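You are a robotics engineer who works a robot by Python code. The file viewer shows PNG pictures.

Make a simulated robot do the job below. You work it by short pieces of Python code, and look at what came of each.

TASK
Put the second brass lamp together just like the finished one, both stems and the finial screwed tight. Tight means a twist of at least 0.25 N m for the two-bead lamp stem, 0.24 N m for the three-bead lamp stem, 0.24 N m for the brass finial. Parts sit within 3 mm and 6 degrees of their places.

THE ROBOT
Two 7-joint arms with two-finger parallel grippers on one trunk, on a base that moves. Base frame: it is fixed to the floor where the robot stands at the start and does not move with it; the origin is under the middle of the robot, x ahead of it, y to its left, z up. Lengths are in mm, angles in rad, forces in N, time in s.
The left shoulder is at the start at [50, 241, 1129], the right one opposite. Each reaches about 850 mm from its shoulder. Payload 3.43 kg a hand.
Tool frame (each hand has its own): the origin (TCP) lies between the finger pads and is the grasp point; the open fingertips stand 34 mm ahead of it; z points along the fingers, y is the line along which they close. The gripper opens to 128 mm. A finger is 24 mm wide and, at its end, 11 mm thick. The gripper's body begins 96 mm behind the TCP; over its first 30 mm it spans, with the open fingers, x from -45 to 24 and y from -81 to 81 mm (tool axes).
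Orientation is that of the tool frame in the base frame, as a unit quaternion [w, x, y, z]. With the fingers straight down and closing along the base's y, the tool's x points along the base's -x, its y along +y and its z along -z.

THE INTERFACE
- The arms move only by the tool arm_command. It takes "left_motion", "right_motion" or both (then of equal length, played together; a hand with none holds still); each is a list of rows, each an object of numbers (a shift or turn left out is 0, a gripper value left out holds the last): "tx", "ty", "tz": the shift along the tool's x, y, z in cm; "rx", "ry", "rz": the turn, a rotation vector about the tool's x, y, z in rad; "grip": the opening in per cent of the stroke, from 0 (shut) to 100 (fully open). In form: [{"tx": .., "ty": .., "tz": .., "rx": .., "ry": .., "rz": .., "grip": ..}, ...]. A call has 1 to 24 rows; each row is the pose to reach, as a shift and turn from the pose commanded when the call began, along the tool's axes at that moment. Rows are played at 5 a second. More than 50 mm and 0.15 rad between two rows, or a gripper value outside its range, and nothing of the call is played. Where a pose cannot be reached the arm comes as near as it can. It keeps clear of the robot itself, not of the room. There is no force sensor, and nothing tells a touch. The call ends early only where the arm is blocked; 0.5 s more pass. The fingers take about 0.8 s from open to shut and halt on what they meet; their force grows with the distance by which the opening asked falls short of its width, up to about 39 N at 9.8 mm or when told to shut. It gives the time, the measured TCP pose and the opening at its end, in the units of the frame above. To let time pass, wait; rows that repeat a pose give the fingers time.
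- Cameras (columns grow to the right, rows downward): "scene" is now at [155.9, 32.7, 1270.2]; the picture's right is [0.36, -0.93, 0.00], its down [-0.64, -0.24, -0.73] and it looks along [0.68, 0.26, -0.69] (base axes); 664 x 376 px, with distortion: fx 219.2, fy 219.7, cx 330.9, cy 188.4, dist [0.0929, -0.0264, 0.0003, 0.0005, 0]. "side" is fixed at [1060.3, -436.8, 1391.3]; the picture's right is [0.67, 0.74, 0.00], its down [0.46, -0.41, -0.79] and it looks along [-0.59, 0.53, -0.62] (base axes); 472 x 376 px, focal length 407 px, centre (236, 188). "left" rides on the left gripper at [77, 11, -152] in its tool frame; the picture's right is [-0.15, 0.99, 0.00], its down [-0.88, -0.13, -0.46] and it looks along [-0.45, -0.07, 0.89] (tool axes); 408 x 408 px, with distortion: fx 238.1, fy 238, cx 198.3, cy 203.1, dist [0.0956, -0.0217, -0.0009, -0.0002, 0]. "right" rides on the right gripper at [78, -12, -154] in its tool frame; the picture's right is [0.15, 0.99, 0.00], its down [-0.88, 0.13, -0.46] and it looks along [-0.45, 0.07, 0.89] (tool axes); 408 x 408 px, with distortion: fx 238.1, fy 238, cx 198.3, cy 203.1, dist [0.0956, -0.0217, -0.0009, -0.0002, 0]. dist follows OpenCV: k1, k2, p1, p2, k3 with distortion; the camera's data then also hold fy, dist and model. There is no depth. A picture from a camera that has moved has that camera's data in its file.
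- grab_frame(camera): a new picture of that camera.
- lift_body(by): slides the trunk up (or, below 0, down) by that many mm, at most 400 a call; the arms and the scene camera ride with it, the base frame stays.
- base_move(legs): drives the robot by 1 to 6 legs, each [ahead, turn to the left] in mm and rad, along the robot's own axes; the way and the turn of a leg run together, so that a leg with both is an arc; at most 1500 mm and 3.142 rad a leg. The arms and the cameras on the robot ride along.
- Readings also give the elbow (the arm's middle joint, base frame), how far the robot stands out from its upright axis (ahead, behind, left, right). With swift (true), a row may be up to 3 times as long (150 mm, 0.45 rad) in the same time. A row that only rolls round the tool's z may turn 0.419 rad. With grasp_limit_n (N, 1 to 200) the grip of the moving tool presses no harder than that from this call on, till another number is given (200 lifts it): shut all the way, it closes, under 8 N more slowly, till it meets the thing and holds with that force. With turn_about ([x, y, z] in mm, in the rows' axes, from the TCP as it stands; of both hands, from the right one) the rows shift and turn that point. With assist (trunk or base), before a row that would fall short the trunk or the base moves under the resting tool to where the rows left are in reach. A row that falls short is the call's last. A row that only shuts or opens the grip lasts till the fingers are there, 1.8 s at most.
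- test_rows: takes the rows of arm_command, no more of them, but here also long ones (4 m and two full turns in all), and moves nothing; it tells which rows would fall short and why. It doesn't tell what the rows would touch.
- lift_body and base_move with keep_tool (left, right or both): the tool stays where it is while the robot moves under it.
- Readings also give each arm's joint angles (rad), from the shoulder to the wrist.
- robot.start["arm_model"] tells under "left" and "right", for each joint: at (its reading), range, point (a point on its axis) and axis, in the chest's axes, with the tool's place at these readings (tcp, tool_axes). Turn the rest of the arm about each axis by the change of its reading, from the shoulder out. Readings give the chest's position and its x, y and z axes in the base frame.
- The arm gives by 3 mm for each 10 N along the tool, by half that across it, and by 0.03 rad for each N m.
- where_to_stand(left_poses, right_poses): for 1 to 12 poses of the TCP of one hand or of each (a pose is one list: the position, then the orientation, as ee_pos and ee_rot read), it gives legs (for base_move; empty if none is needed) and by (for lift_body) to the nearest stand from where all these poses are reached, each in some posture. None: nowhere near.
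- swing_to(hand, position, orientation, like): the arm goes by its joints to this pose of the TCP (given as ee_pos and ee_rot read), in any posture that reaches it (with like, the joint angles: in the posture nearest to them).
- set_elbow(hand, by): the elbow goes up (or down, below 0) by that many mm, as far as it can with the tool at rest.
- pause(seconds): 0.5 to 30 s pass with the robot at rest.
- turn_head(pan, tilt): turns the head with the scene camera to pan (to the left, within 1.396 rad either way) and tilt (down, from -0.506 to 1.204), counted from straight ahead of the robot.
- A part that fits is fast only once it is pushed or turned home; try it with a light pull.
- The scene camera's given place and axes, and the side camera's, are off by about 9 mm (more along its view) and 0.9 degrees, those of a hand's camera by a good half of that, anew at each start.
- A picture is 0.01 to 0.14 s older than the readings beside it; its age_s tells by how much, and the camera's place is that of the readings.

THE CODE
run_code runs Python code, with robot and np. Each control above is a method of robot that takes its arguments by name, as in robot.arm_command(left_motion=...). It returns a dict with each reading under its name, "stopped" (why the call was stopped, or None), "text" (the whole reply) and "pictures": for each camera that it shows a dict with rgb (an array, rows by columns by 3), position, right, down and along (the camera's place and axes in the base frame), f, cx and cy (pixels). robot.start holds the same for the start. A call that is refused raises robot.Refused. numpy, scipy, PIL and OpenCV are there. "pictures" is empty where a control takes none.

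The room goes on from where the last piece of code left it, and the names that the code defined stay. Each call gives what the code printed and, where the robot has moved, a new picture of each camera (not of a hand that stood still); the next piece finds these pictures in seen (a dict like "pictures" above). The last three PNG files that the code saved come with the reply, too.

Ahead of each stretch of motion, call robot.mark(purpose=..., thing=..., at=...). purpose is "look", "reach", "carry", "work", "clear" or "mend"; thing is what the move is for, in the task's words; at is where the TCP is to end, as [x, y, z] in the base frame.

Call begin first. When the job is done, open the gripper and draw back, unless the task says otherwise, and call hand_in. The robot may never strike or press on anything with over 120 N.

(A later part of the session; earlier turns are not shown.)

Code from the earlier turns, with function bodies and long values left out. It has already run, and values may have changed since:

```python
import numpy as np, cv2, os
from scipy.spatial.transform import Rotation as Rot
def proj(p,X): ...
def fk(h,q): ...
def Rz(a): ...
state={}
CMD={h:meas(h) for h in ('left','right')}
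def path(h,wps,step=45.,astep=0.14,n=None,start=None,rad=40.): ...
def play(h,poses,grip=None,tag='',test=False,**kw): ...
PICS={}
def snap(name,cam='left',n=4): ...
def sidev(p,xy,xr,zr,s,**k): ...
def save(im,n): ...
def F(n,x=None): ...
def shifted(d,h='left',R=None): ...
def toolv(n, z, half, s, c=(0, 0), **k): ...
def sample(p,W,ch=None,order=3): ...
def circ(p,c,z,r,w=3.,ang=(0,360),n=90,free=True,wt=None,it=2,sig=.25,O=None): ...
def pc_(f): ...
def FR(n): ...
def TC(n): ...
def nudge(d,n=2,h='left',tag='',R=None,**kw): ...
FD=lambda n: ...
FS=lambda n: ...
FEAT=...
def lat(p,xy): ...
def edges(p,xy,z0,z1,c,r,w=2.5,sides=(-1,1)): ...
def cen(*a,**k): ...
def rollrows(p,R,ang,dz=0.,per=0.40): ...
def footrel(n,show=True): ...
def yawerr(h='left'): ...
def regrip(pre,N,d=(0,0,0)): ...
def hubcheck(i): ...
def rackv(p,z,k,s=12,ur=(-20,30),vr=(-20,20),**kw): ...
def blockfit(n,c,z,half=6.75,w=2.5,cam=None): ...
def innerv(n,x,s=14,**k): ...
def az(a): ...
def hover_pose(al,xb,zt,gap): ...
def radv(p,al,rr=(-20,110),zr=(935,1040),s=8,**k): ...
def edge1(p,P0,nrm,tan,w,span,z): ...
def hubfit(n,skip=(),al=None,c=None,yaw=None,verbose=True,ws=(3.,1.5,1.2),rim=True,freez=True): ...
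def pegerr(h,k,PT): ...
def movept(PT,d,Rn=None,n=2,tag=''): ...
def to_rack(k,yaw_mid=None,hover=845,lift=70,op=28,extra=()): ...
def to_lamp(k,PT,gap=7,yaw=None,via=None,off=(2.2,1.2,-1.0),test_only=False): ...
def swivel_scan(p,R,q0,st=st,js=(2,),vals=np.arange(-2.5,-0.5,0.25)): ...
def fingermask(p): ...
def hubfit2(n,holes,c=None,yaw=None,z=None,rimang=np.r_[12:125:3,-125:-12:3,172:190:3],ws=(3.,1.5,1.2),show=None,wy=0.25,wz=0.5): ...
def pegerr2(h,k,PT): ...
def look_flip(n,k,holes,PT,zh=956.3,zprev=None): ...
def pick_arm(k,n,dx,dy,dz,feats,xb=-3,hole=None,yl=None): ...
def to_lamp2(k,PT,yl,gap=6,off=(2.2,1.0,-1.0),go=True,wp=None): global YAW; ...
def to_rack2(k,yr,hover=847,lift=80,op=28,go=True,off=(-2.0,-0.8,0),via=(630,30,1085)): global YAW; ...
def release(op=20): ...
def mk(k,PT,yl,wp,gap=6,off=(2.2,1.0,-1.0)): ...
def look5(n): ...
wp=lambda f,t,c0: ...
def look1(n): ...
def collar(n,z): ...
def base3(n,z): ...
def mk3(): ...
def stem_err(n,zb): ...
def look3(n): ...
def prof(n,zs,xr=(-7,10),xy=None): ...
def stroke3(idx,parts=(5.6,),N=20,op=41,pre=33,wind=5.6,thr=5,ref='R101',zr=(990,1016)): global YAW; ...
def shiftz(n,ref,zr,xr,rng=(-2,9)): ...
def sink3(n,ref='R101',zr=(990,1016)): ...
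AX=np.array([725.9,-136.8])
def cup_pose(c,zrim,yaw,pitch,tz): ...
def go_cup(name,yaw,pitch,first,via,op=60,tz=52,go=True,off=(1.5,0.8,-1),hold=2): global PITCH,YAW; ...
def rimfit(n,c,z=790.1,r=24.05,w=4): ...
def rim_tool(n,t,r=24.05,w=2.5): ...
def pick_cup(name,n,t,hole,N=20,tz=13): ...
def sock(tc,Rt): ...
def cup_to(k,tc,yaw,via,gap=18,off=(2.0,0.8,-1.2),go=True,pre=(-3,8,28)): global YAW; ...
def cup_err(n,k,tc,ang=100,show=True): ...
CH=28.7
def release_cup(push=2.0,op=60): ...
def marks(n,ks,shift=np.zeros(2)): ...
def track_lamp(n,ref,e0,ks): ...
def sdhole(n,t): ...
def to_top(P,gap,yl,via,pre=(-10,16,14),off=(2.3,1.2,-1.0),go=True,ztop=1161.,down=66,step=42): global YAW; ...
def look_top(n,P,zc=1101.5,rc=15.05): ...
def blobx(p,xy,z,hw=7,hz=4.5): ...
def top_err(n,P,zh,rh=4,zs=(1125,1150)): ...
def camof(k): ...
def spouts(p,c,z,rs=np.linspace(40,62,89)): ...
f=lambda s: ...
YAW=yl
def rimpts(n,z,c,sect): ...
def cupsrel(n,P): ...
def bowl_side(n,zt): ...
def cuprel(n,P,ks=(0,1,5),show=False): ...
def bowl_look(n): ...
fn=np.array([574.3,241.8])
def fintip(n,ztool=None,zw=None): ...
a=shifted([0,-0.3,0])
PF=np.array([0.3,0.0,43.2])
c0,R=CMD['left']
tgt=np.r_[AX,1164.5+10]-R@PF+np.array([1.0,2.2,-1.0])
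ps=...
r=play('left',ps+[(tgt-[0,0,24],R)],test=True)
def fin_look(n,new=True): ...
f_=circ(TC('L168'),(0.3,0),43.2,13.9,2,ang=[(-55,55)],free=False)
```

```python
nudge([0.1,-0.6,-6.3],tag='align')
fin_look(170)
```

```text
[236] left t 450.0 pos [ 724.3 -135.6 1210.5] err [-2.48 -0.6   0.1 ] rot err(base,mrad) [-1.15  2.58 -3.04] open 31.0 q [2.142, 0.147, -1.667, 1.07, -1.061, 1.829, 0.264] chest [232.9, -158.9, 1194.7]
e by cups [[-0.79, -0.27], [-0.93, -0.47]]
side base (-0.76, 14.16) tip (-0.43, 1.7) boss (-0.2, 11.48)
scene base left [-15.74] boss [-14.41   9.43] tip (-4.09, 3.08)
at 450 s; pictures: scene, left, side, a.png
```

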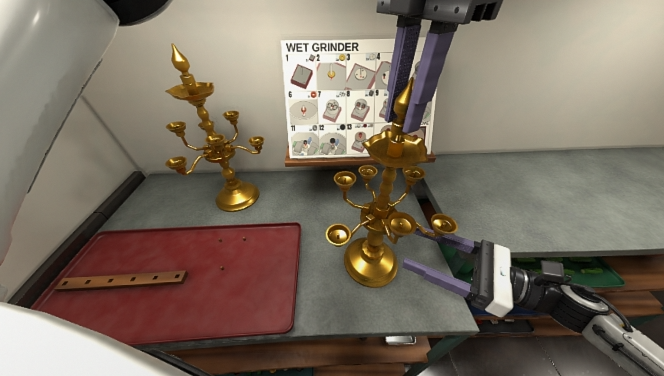

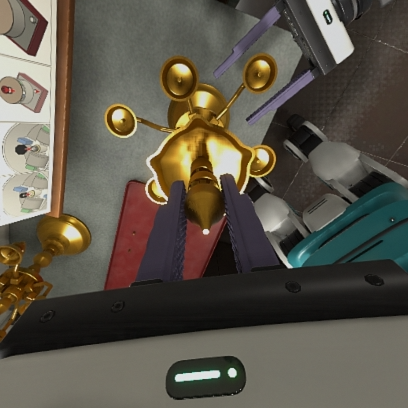

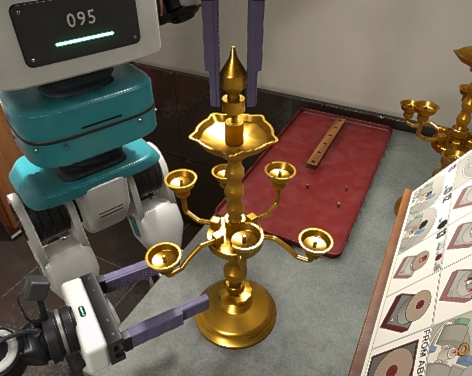

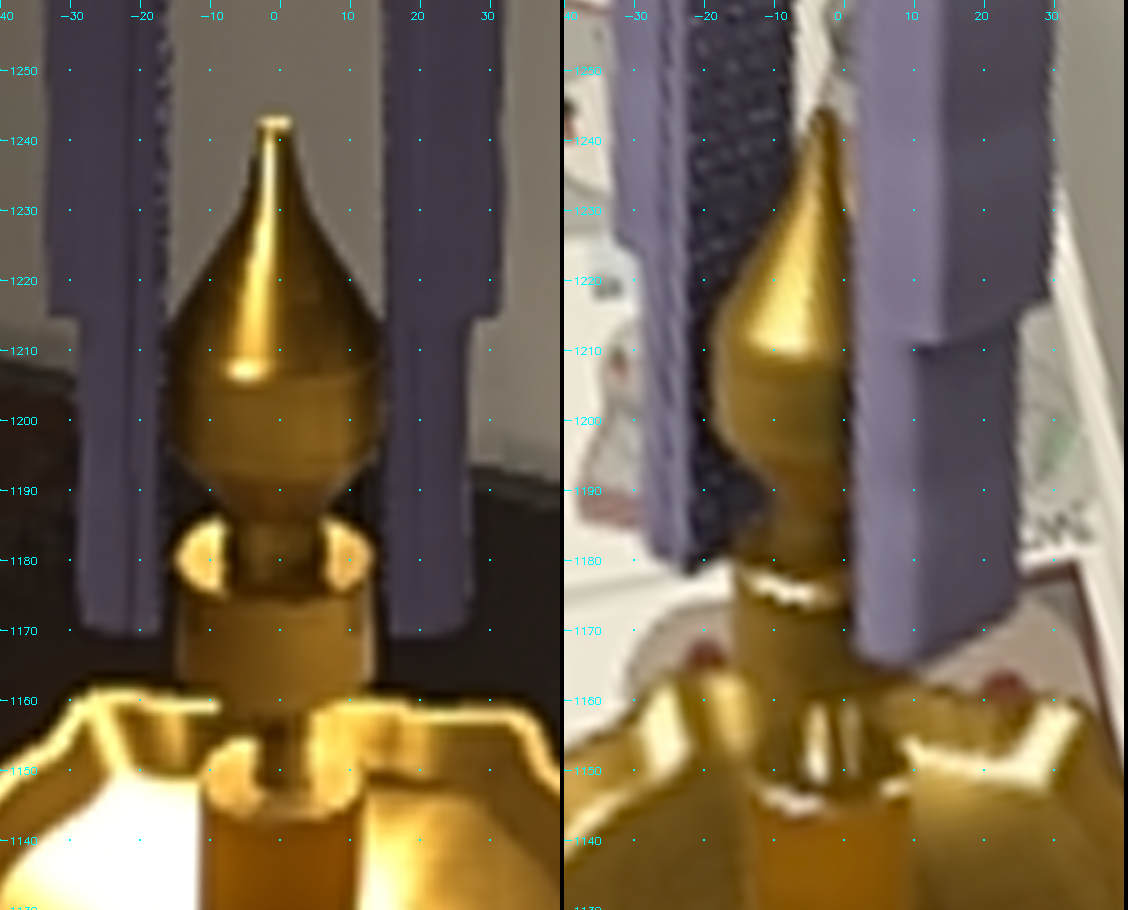

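```python
c0,R=CMD['left']
play('left',[(c0+[0.55,0.25,z],R) for z in (-0.3,-1.2,-3.5,-6,-8)],tag='enter')
fin_look(171)
```

```text
[237] left t 451.6 pos [ 725.4 -137.1 1203.1] err [-1.93 -2.35  0.7 ] rot err(base,mrad) [-1.87  0.72 -3.04] open 31.0 q [2.129, 0.155, -1.67, 1.094, -1.068, 1.812, 0.272] chest [233.1, -158.9, 1194.6]
e by cups [[0.24, -0.15], [0.41, -0.23]]
side base (-0.19, 13.57) tip (0.19, 1.94) boss (-0.2, 11.47)
scene base left [-16.44] boss [-14.37   9.51] tip (-3.72, 3.21)
at 452 s; pictures: scene, left, side, a.png
```

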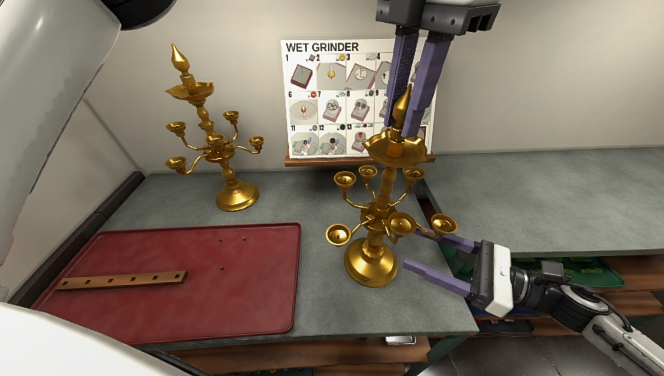

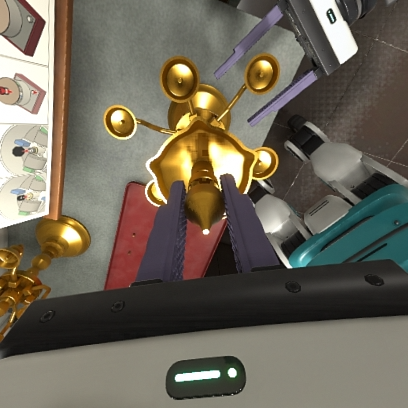

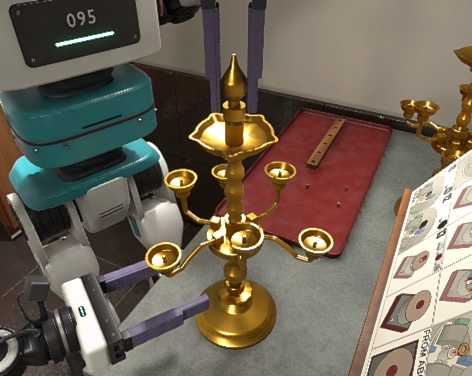

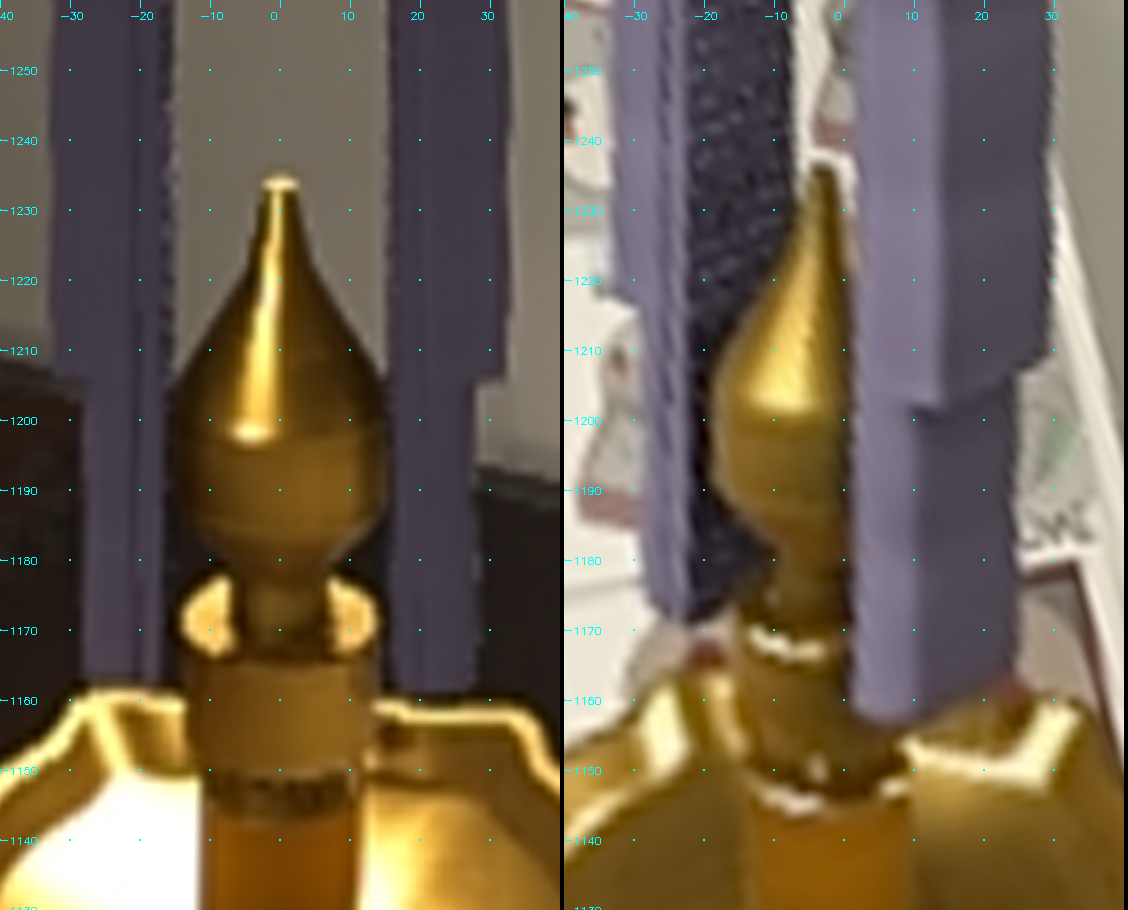

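```python
print(state["left joints allow a turn about the tool's z of"])
def finz(n,new=True):
    if new: snap('D%s'%n,'side',10)
    q=FD('D%s'%n); zs=np.arange(1220,1245,.1); e=lat(q,AX); ts=np.linspace(-3.5,3.5,29)
    W=np.zeros((len(zs),len(ts),3)); W[...,:2]=AX+ts[None,:,None]*e; W[...,2]=zs[:,None]
    V,_=sample(q,W); g=(V[...,0]-V[...,2]).mean(1); bg=np.median(g[-30:]); k=np.where(g>bg+0.5*(g[:60].mean()-bg))[0].max()
    print(n,'tip top z %.2f'%zs[k],'yaw err %.1f'%yawerr(),'open',state['left_opening']); return zs[k]
finz(171,False)
robot.mark(purpose='work',thing='brass finial',at=[*AX,1196])
c0,R=CMD['left']; p1=c0+[-0.15,0.1,-1.8]
ps=[(p1,R)]+rollrows(p1,R,-3.14,dz=-0.62)
r=play('left',ps,test=True); assert 'every row' in r['text']
play('left',ps,tag='stroke',grasp_limit_n=20); YAW-=3.14
finz(172); snap('L172')
save(sidev(FD('D172'),AX,(-40,40),(1130,1260),7),'a.png')
```

```text
[3.316, -3.142]
171 tip top z 1234.20 yaw err -3.0 open 31.0
10 every row is in reach
[238] left t 453.9 pos [ 726.6 -136.7 1199.9] err [-0.58 -2.05 -0.08] rot err(base,mrad) [ 0.71  1.87 -0.18] open 30.9 q [2.046, 0.155, -1.529, 1.094, -1.192, 1.88, -2.829] chest [233.3, -158.5, 1196.0]
172 tip top z 1232.00 yaw err -0.2 open 30.9
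at 454 s; pictures: scene, left, side, a.png
```

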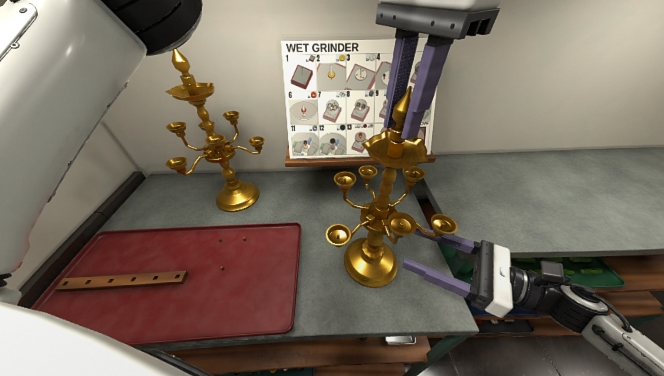

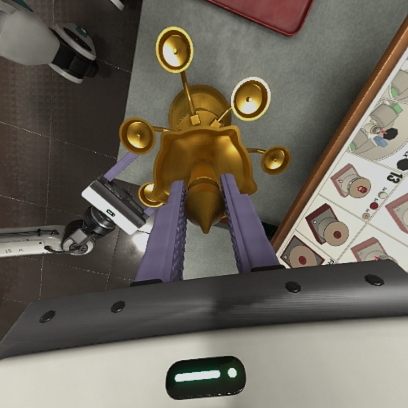

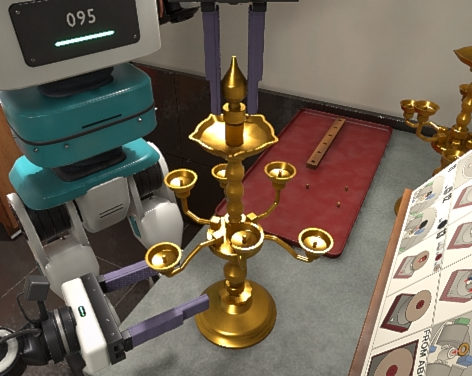

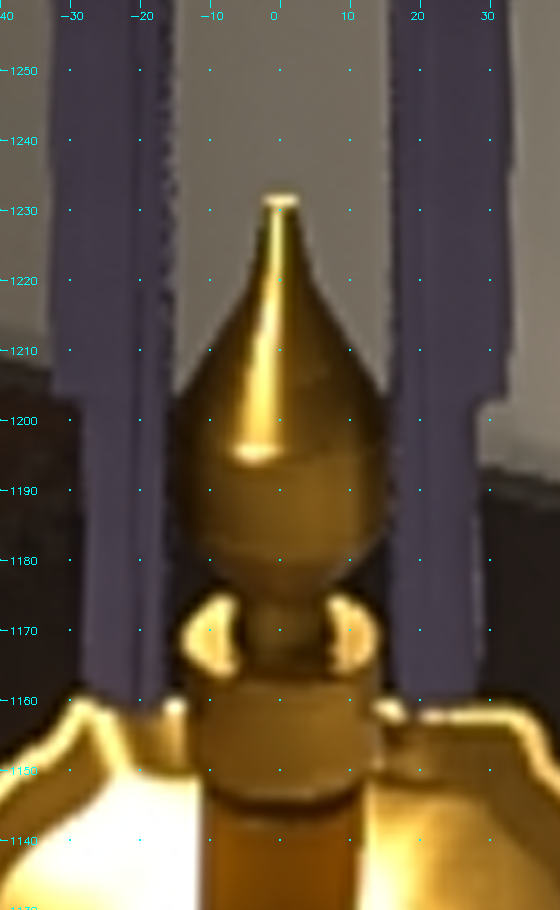

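```python
def dview(n,s=5): 
    im=PICS[n]['rgb'][40:360,135:345]; return cv2.resize(np.ascontiguousarray(im),None,fx=2.8,fy=2.8,interpolation=cv2.INTER_CUBIC)
a_=dview('D171'); b_=dview('D172')
save([a_,b_,np.clip(128+2*(b_.astype(int)-a_),0,255).astype(np.uint8)],'a.png')
save([sidev(FD(n),AX,(-65,65),(1085,1175),5) for n in ('D165','D171','D172')],'b.png')
```

```text
at 454 s; pictures: a.png, b.png
```

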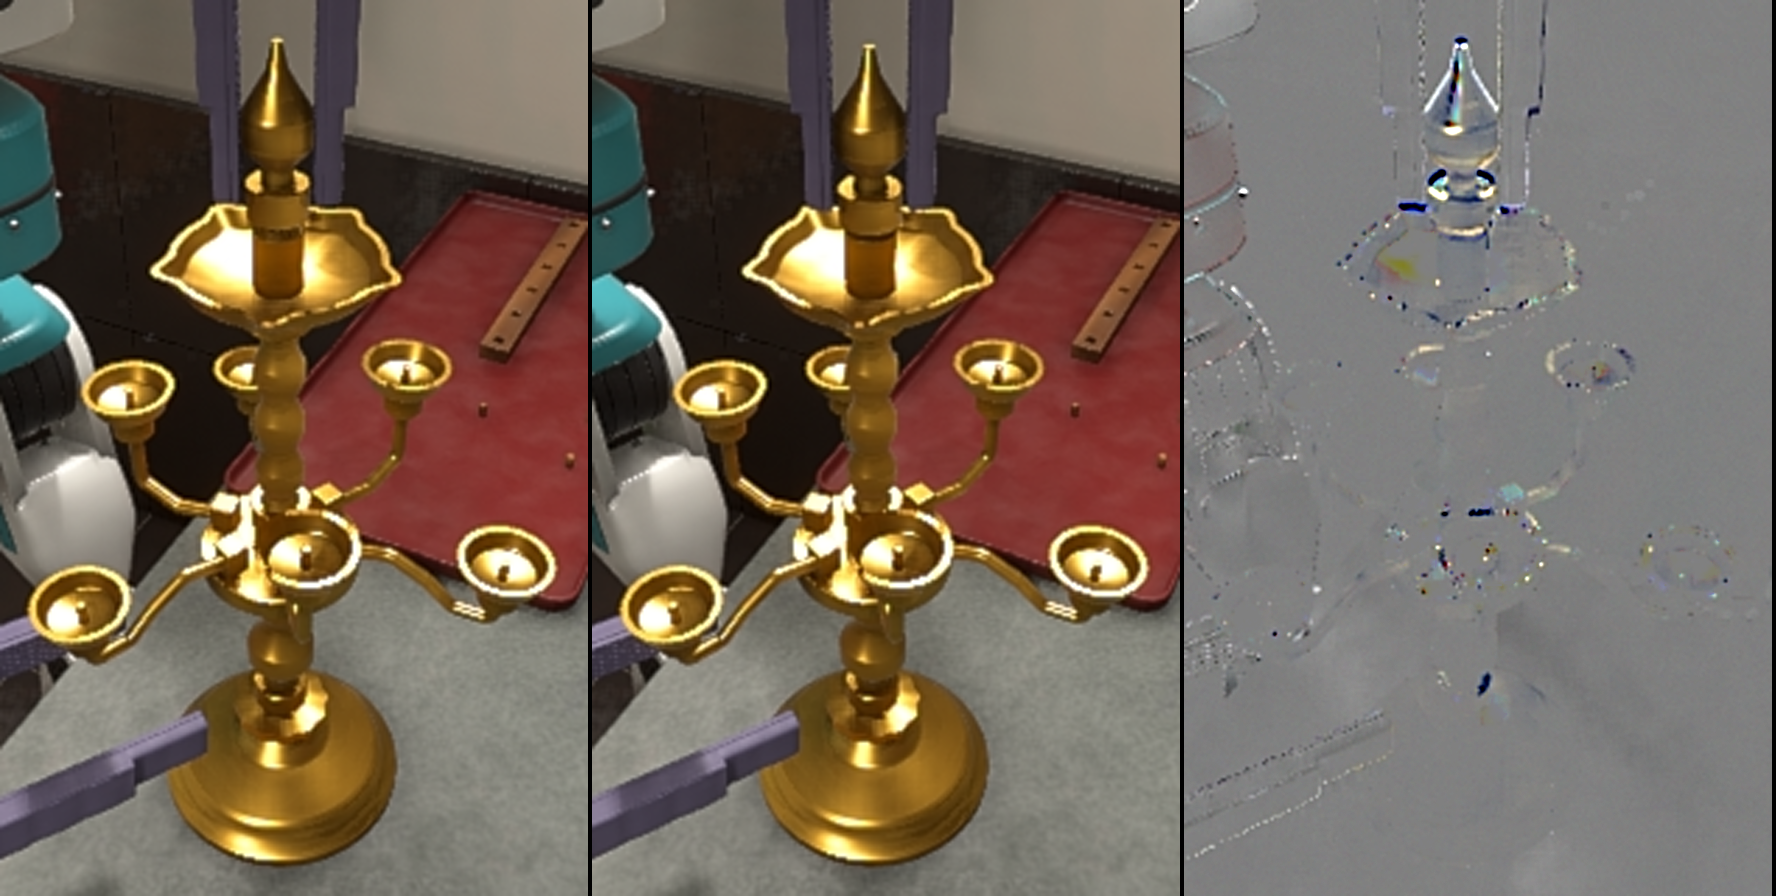

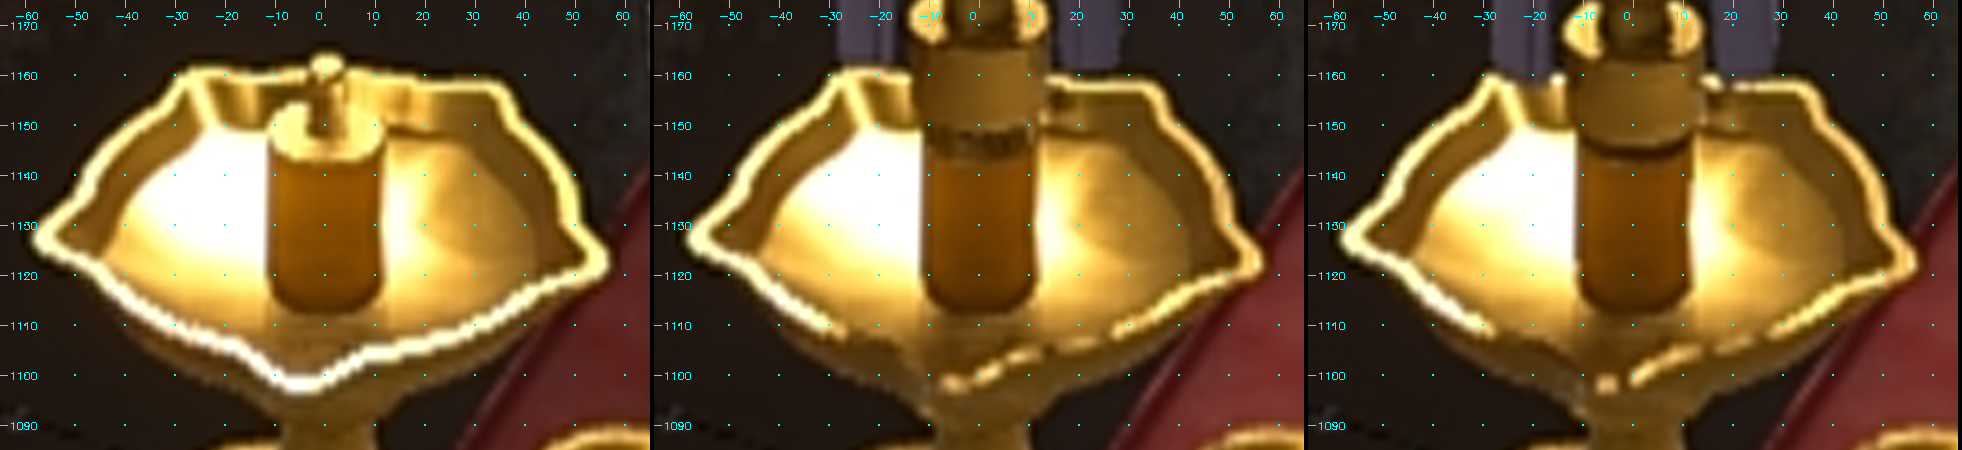

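```python
def stroke_f(idx,parts=(5.75,),N=20,op=41,pre=33.5,wind=5.75,thr=5):
    global YAW
    if wind:
        a=CMD['left']; ps=[a,a]+rollrows(a[0],a[1],wind)
        play('left',ps,grip=[op]*(len(ps)-1)+[op-3],tag='wind'); YAW+=wind
        snap('L%d'%idx,n=2); z=finz(idx); p=F('L%d'%idx)
        T=fintip('L%d'%idx,ztool=p['tcp'][2]-(z+1.6)); d=(p['Rt']@np.r_[T[:2],0])[:2]
        if np.linalg.norm(d)>2.5: print('off',d); return
        regrip(pre,N,[*(np.clip(0.4*d,-.8,.8)*(np.linalg.norm(d)>0.9)),0])
    for k,an in enumerate(parts):
        play('left',rollrows(*CMD['left'],-an,dz=-1.25*an/6.283),tag='stroke'); YAW-=an
        n='%d%s'%(idx,'abcdefg'[k]); snap('L'+n,n=2); finz(n)
        if yawerr()>thr: break
    save(sidev(FD('D'+n),AX,(-65,65),(1085,1245),5),'a.png')
a=CMD['left']; r=play('left',rollrows(a[0],a[1],5.75),test=True); assert 'every row' in r['text']
stroke_f(173)
```

```text
16 every row is in reach
[239] left t 458.5 pos [ 725.  -137.5 1200.8] err [-2.18 -2.85  0.82] rot err(base,mrad) [ 2.79  0.43 -1.02] open 38.3 q [2.449, 0.016, -2.295, 1.101, -0.51, 1.548, 2.634] chest [234.1, -159.5, 1195.0]
173 tip top z 1231.00 yaw err -1.0 open 38.3
L173 tip in tool (-4.59, 3.46) z -31.8 r 2.92 n 69/90 rms 0.29
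off [ 4.69 -3.33]
at 459 s; pictures: scene, left, side
```

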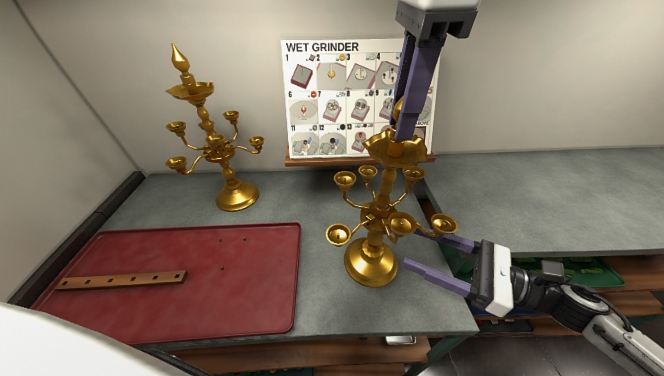

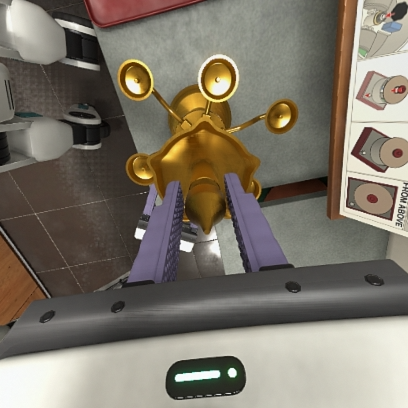

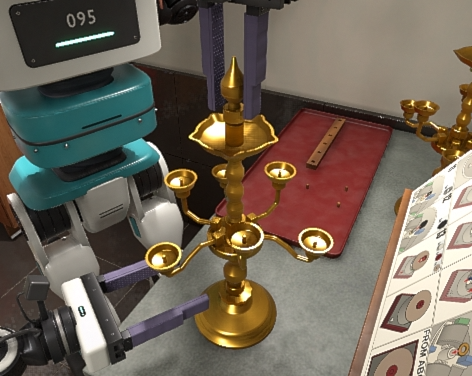

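```python
snap('L173',n=4)
save([toolv('L172',2,40,6,gain=1.3),toolv('L173',2,40,6,gain=1.3)],'a.png')
save([sidev(FD(n),AX,(-30,30),(1135,1240),8) for n in ('D172','D173')],'b.png')
print(footrel('L173',False), cuprel('L173',np.zeros(3),ks=(2,3,4)))
```

```text
[0.64 0.49] [[  4.2   83.96]
 [-98.88  68.96]
 [-75.15 -36.6 ]]
at 459 s; pictures: a.png, b.png
```

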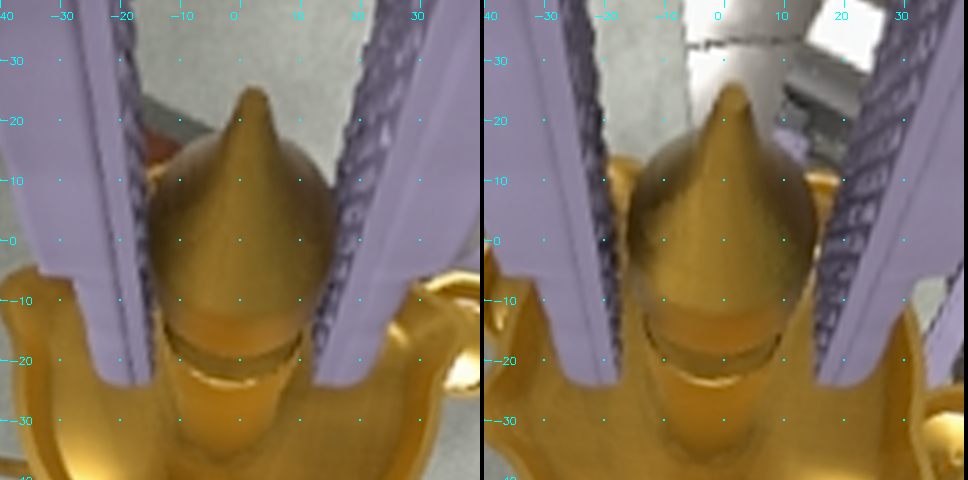

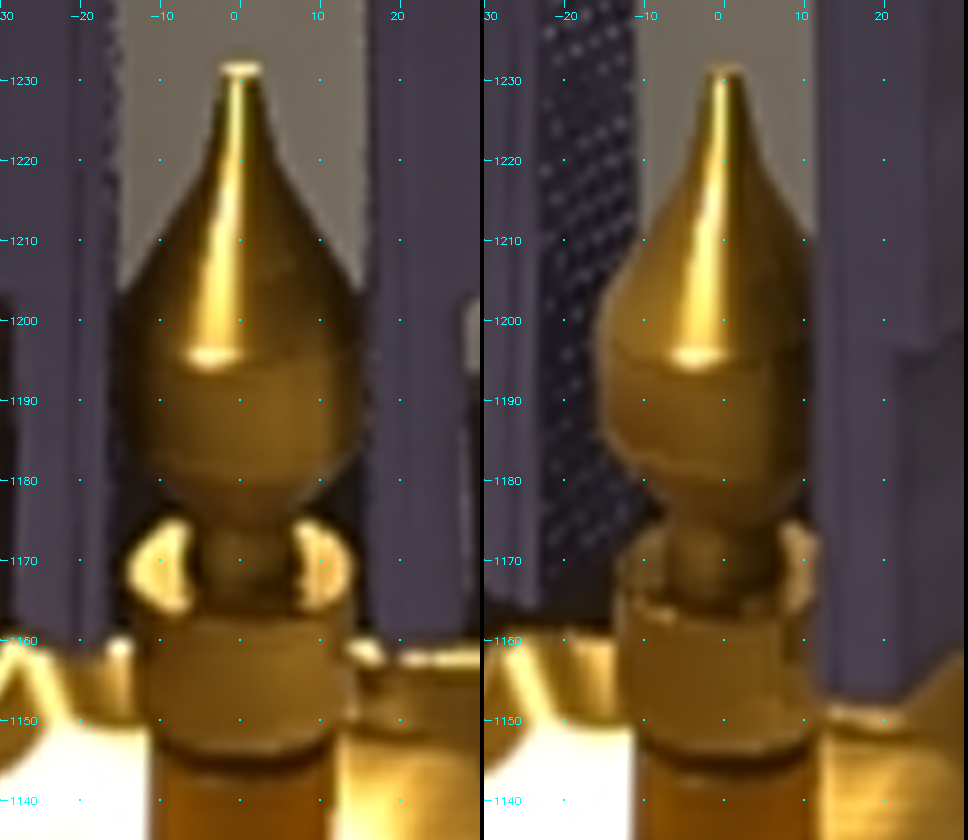

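```python
def vprof(n,zs,xr):
    q=FD('D%s'%n); e=lat(q,AX); ts=np.linspace(*xr,21)
    W=np.zeros((len(zs),len(ts),3)); W[...,:2]=AX+ts[None,:,None]*e; W[...,2]=zs[:,None]
    return sample(q,W)[0][...,1].mean(1)
def finz(n,new=True):
    if new: snap('D%s'%n,'side',10)
    zs=np.arange(1189,1201,.1); a=np.gradient(vprof(172,zs,(-6,0))); ds=np.arange(-3,7,.05)
    sc=[np.corrcoef(a,np.gradient(vprof(n,zs-d,(-6,0))))[0,1] for d in ds]; k=int(np.argmax(sc))
    print(n,'sunk since first half turn %.2f (%.2f)'%(ds[k],sc[k]),'yaw err %.1f'%yawerr(),'open',state['left_opening']); return ds[k]
def stroke_f(idx,parts=(5.75,),N=20,op=41,pre=33.5,wind=5.75,thr=5):
    global YAW
    if wind:
        a=CMD['left']; ps=[a,a]+rollrows(a[0],a[1],wind)
        play('left',ps,grip=[op]*(len(ps)-1)+[op-3],tag='wind'); YAW+=wind
        snap('L%d'%idx,n=2); finz(idx); d=footrel('L%d'%idx)
        if np.linalg.norm(d)>3: print('off',d); return
        regrip(pre,N,[*(np.clip(0.4*d,-.8,.8)*(np.linalg.norm(d)>1.2)),0])
    for k,an in enumerate(parts):
        play('left',rollrows(*CMD['left'],-an,dz=-1.25*an/6.283),tag='stroke'); YAW-=an
        n='%d%s'%(idx,'abcdefg'[k]); snap('L'+n,n=2); finz(n)
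        if yawerr()>thr: break
    save(sidev(FD('D'+n),AX,(-65,65),(1085,1245),5),'a.png')
finz(171,False); finz(173,False)
regrip(33.5,20,[0.2,0.1,0])
stroke_f(173,wind=0)
```

```text
171 sunk since first half turn -2.75 (0.99) yaw err -1.0 open 38.3
173 sunk since first half turn -0.00 (1.00) yaw err -1.0 open 38.3
[240] left t 459.9 pos [ 727.  -134.7 1199.9] err [-0.38 -0.15 -0.08] rot err(base,mrad) [ 0.    0.   -1.02] open 31.0 q [2.449, 0.017, -2.295, 1.103, -0.511, 1.546, 2.634] chest [234.0, -159.4, 1195.0]
[241] left t 463.6 pos [ 725.  -135.8 1199.4] err [-2.38 -1.25  0.56] rot err(base,mrad) [-2.58 -1.15 -6.5 ] open 31.0 q [2.051, 0.166, -1.531, 1.107, -1.187, 1.874, -2.833] chest [232.5, -160.0, 1193.8]
173a sunk since first half turn 1.15 (1.00) yaw err -6.5 open 31.0
at 464 s; pictures: scene, left, side, a.png
```

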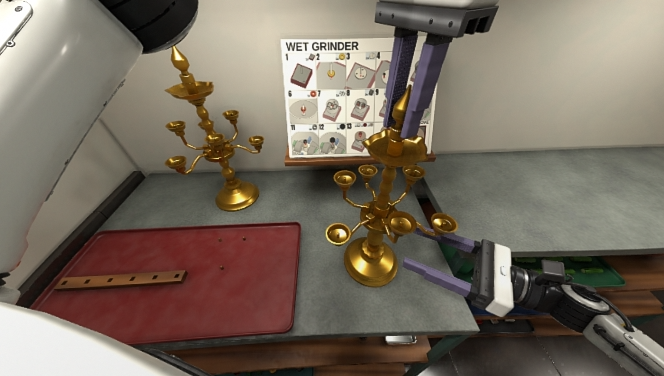

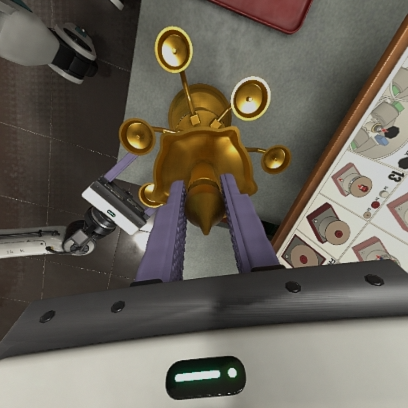

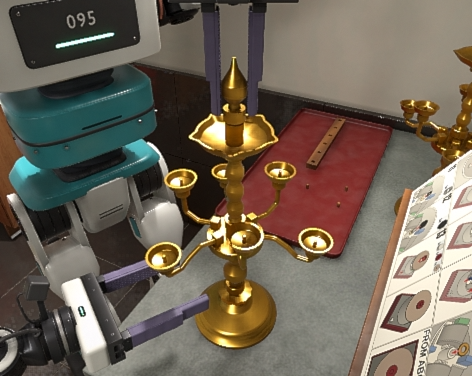

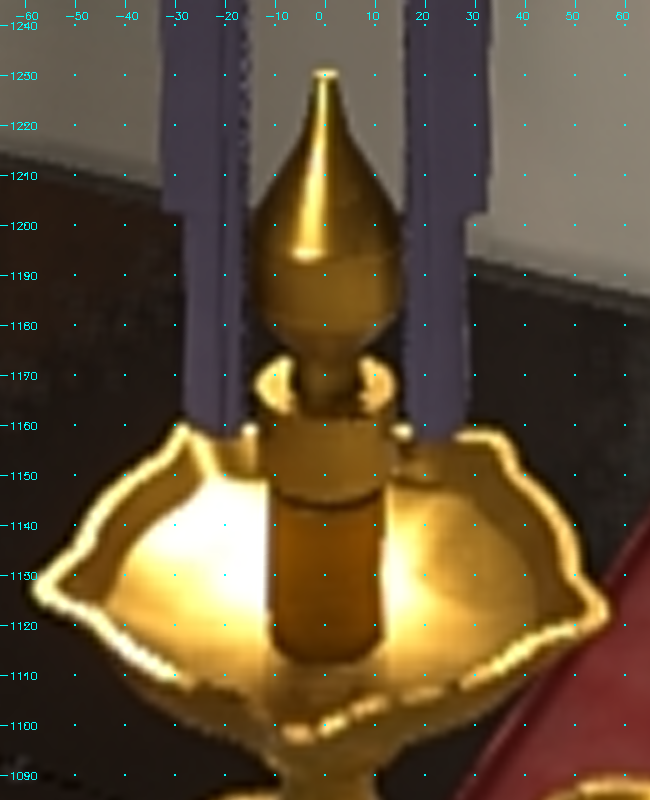

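```python
stroke_f(174)
```

```text
[242] left t 468.2 pos [ 724.6 -136.  1199.4] err [-2.78 -1.45  0.56] rot err(base,mrad) [ 1.61 -1.18  0.59] open 37.9 q [2.44, 0.026, -2.272, 1.108, -0.534, 1.552, 2.649] chest [233.0, -159.7, 1194.8]
174 sunk since first half turn 1.20 (1.00) yaw err 0.6 open 37.9
L174 rim (725.54, -136.08) z 765.0 r 74.44 n 25/42 rms 0.17 rel [ 0.94 -0.08] tool [-0.36  0.87  0.  ]
[243] left t 469.8 pos [ 725.3 -135.8 1199.4] err [-2.08 -1.25  0.56] rot err(base,mrad) [ 1.61 -1.18  0.59] open 31.4 q [2.44, 0.026, -2.272, 1.108, -0.534, 1.55, 2.649] chest [233.4, -159.5, 1194.8]
[244] left t 473.4 pos [ 725.2 -135.4 1196.9] err [-2.18 -0.85 -0.79] rot err(base,mrad) [ 1.43  3.73 -3.92] open 31.4 q [2.03, 0.161, -1.506, 1.108, -1.211, 1.888, -2.819] chest [232.9, -159.3, 1196.7]
174a sunk since first half turn 2.35 (0.99) yaw err -3.9 open 31.4
at 473 s; pictures: scene, side, a.png
```

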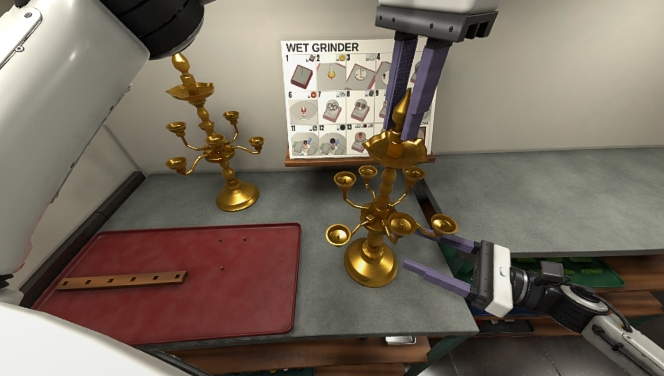

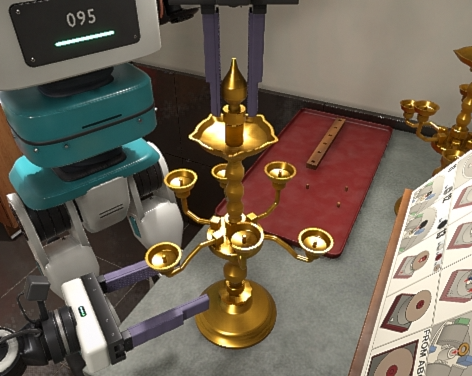

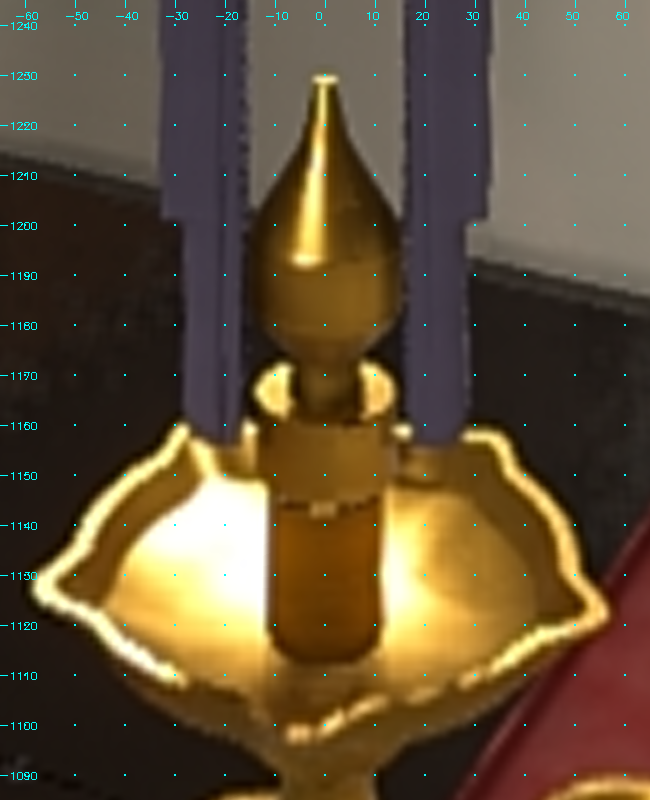

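```python
stroke_f(175)
```

```text
[245] left t 478.1 pos [ 725.  -135.6 1198.7] err [-2.38 -1.05  1.01] rot err(base,mrad) [ 1.61 -1.18  1.77] open 38.5 q [2.431, 0.035, -2.258, 1.115, -0.55, 1.552, 2.658] chest [232.5, -159.5, 1196.6]
175 sunk since first half turn 2.35 (0.99) yaw err 1.8 open 38.5
L175 rim (726.38, -136.36) z 765.0 r 74.44 n 27/42 rms 0.27 rel [ 1.38 -0.76] tool [-1.14  1.09 -0.  ]
[246] left t 479.5 pos [ 724.7 -135.8 1199.5] err [-3.23 -0.95  1.81] rot err(base,mrad) [ 1.61 -1.18  1.77] open 31.2 q [2.429, 0.035, -2.258, 1.112, -0.552, 1.553, 2.656] chest [232.6, -159.4, 1196.6]
[247] left t 483.1 pos [ 724.7 -135.2 1198.3] err [-3.23 -0.35  1.75] rot err(base,mrad) [ 0.27  6.32 -8.37] open 31.2 q [2.03, 0.162, -1.515, 1.107, -1.204, 1.883, -2.831] chest [233.5, -159.0, 1197.2]
175a sunk since first half turn 3.60 (0.99) yaw err -8.4 open 31.2
at 483 s; pictures: scene, side, a.png
```

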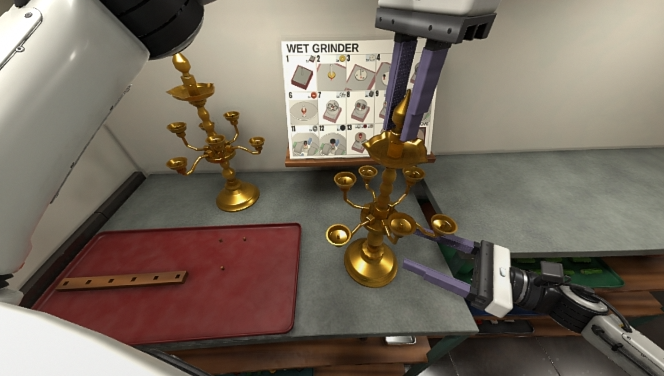

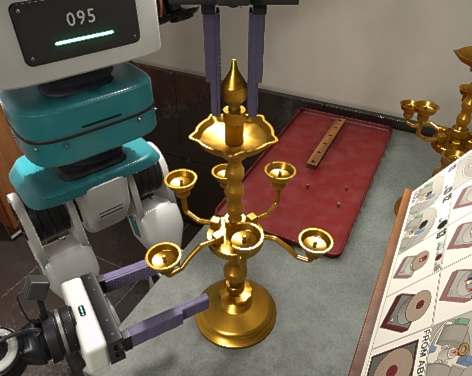

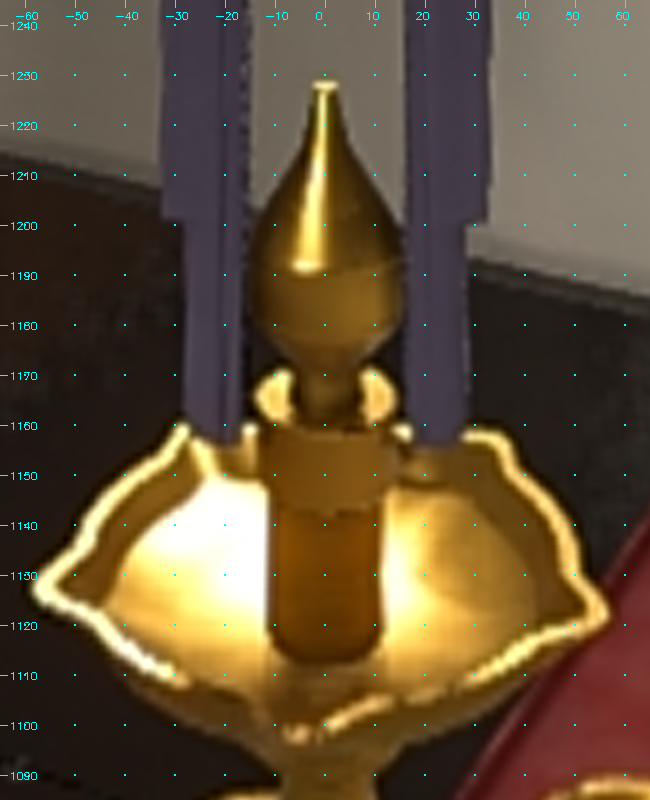

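```python
stroke_f(176,parts=(3.14,1.3),thr=2.5)
```

```text
[248] left t 488.0 pos [ 725.9 -136.2 1196.9] err [-2.03 -1.35  0.35] rot err(base,mrad) [ 0.43 -2.79 -3.82] open 38.2 q [2.423, 0.037, -2.246, 1.114, -0.564, 1.552, 2.663] chest [233.4, -159.5, 1197.0]
176 sunk since first half turn 3.55 (0.98) yaw err -3.8 open 38.2
L176 rim (725.83, -135.93) z 765.0 r 74.44 n 28/42 rms 0.30 rel [-0.07  0.27] tool [0.28 0.02 0.  ]
[249] left t 489.6 pos [ 726.1 -136.1 1196.8] err [-1.83 -1.25  0.25] rot err(base,mrad) [ 0.43 -2.79 -3.82] open 30.9 q [2.423, 0.038, -2.246, 1.114, -0.564, 1.552, 2.663] chest [233.4, -159.4, 1197.0]
[250] left t 491.8 pos [ 726.  -137.2 1197.6] err [-1.93 -2.35  1.68] rot err(base,mrad) [-3.97 -2.05 -2.62] open 30.9 q [2.15, 0.161, -1.726, 1.114, -1.03, 1.768, -0.265] chest [233.4, -159.5, 1196.9]
176a sunk since first half turn 4.05 (0.98) yaw err -2.6 open 30.9
[251] left t 493.2 pos [ 726.  -137.2 1197.3] err [-1.93 -2.35  1.64] rot err(base,mrad) [-0.57  1.92 -4.17] open 30.9 q [2.066, 0.164, -1.576, 1.112, -1.155, 1.847, -1.525] chest [233.7, -159.4, 1196.8]
176b sunk since first half turn 4.00 (0.81) yaw err -4.2 open 30.9
at 493 s; pictures: scene, left, side, a.png
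```

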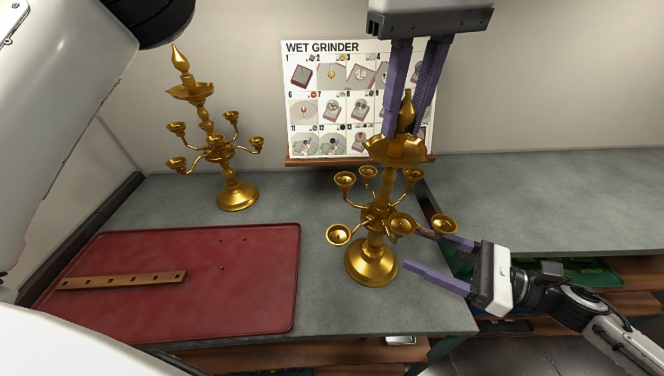

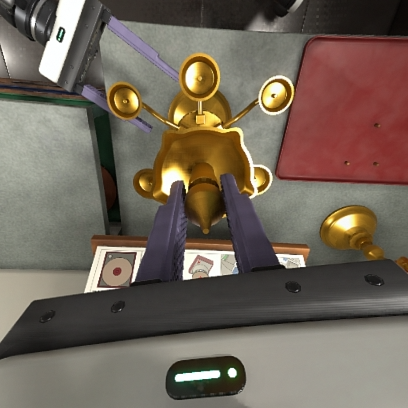

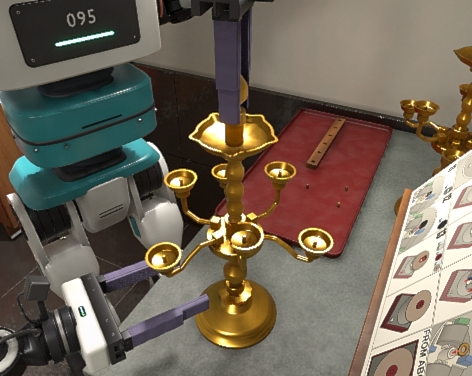

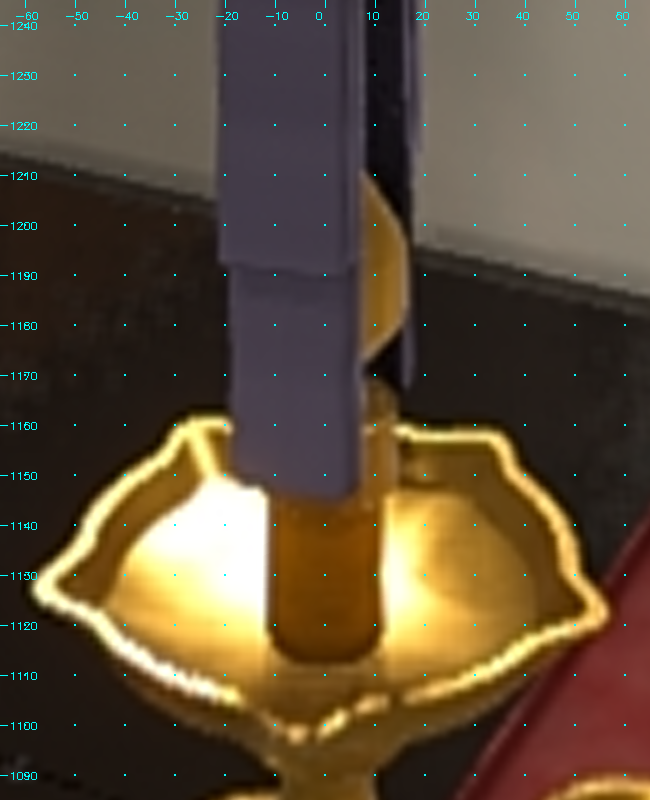

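```python
def jyaw(s=None):
    s=s or state; Rf=np.array(s['chest axes']).T@fk('left',s['left_joint angles'])[1]; u,_,vt=np.linalg.svd(Rf); Rf=u@vt
    return 1000*Rot.from_matrix(Rf@CMD['left'][1].T).as_rotvec()[2]
def camyaw(n):
    # hand's true yaw against the lamp's cups, from the hand camera
    p=F(n); out=[]
    for k in range(6):
        q=FEAT['q%d'%k]; z=q[2]+CH; uv=proj(p,[q[0],q[1],z])
        if uv[1]>125: continue
        f=circ(p,q[:2],z,24.1,4,wt=(0.5,0,-1),free=False); f=circ(p,f['c'],z,24.1,2,wt=(0.5,0,-1),free=True); out.append((k,f['c'].round(1).tolist(),f['n']))
    return out
print('joint yaw err',jyaw(),camyaw('L176b'))
play('left',rollrows(*CMD['left'],-0.65,dz=-0.1),tag='stroke'); YAW-=0.65
snap('L177'); finz(177); print('joint yaw err',jyaw(),camyaw('L177'))
save(sidev(FD('D177'),AX,(-65,65),(1085,1245),5),'a.png')
```

```text
joint yaw err -3.3069285053369972 [(3, [627.0, -71.2], 35), (4, [649.6, -174.5], 81), (5, [718.1, -258.2], 59)]
[252] left t 494.1 pos [ 725.7 -137.2 1197.3] err [-2.23 -2.35  1.74] rot err(base,mrad) [-2.07 -1.93 -0.04] open 31.0 q [2.059, 0.168, -1.564, 1.117, -1.166, 1.85, -2.166] chest [233.4, -159.7, 1196.6]
177 sunk since first half turn 4.30 (0.96) yaw err -0.0 open 31.0
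joint yaw err 2.157674309942983 [(3, [627.3, -71.0], 45), (4, [649.0, -175.4], 73)]
at 494 s; pictures: scene, left, side, a.png
```

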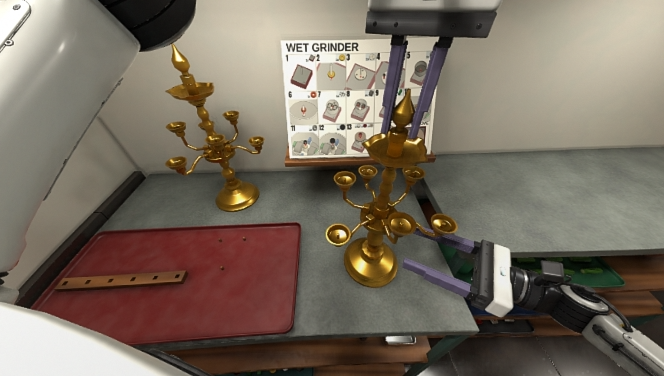

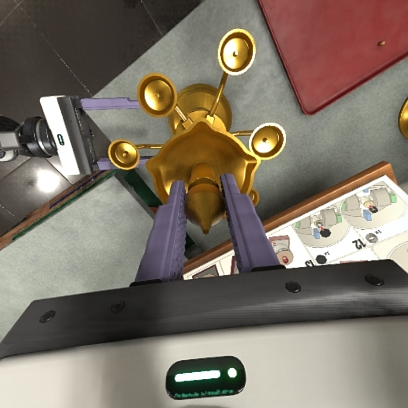

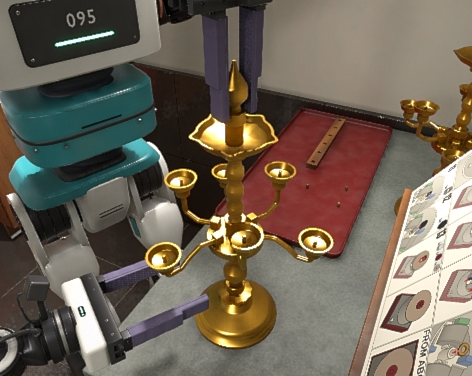

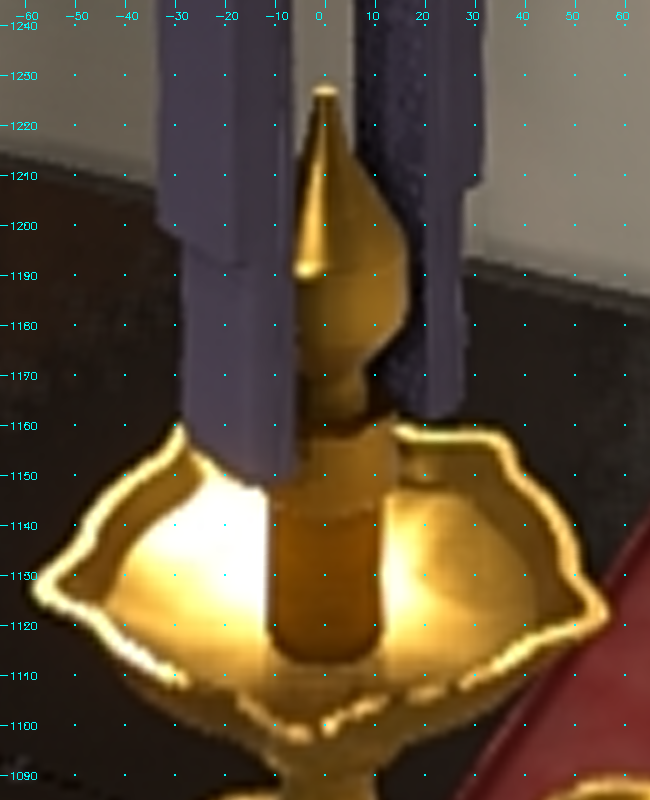

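```python
a=CMD['left']
ps=[a,a]+[(a[0],a[1]@Rz(x)) for x in (0.08,0.18,0.28,0.36,0.40)]
print(Rot.from_matrix(ps[-1][1]@a[1].T).as_rotvec())
play('left',ps,grip=[0]*len(ps),tag='tighten',grasp_limit_n=200); YAW-=0.40
snap('L178'); finz(178); print('joint yaw err',jyaw(),camyaw('L178'))
a_=dview('D177'); b_=dview('D178')
save([a_,b_,np.clip(128+2*(b_.astype(int)-a_),0,255).astype(np.uint8)],'a.png')
```

```text
[ 0.   0.  -0.4]
[253] left t 495.7 pos [ 725.8 -137.2 1197.2] err [-2.13 -2.35  1.64] rot err(base,mrad) [-3.89  0.93  7.7 ] open 30.7 q [2.033, 0.166, -1.515, 1.115, -1.206, 1.876, -2.55] chest [233.4, -159.4, 1196.5]
178 sunk since first half turn 4.35 (0.96) yaw err 7.7 open 30.7
joint yaw err 7.8253530114782945 [(2, [730.4, -51.3], 34), (3, [627.3, -71.3], 42), (4, [648.7, -176.0], 85)]
at 496 s; pictures: scene, left, side, a.png
```

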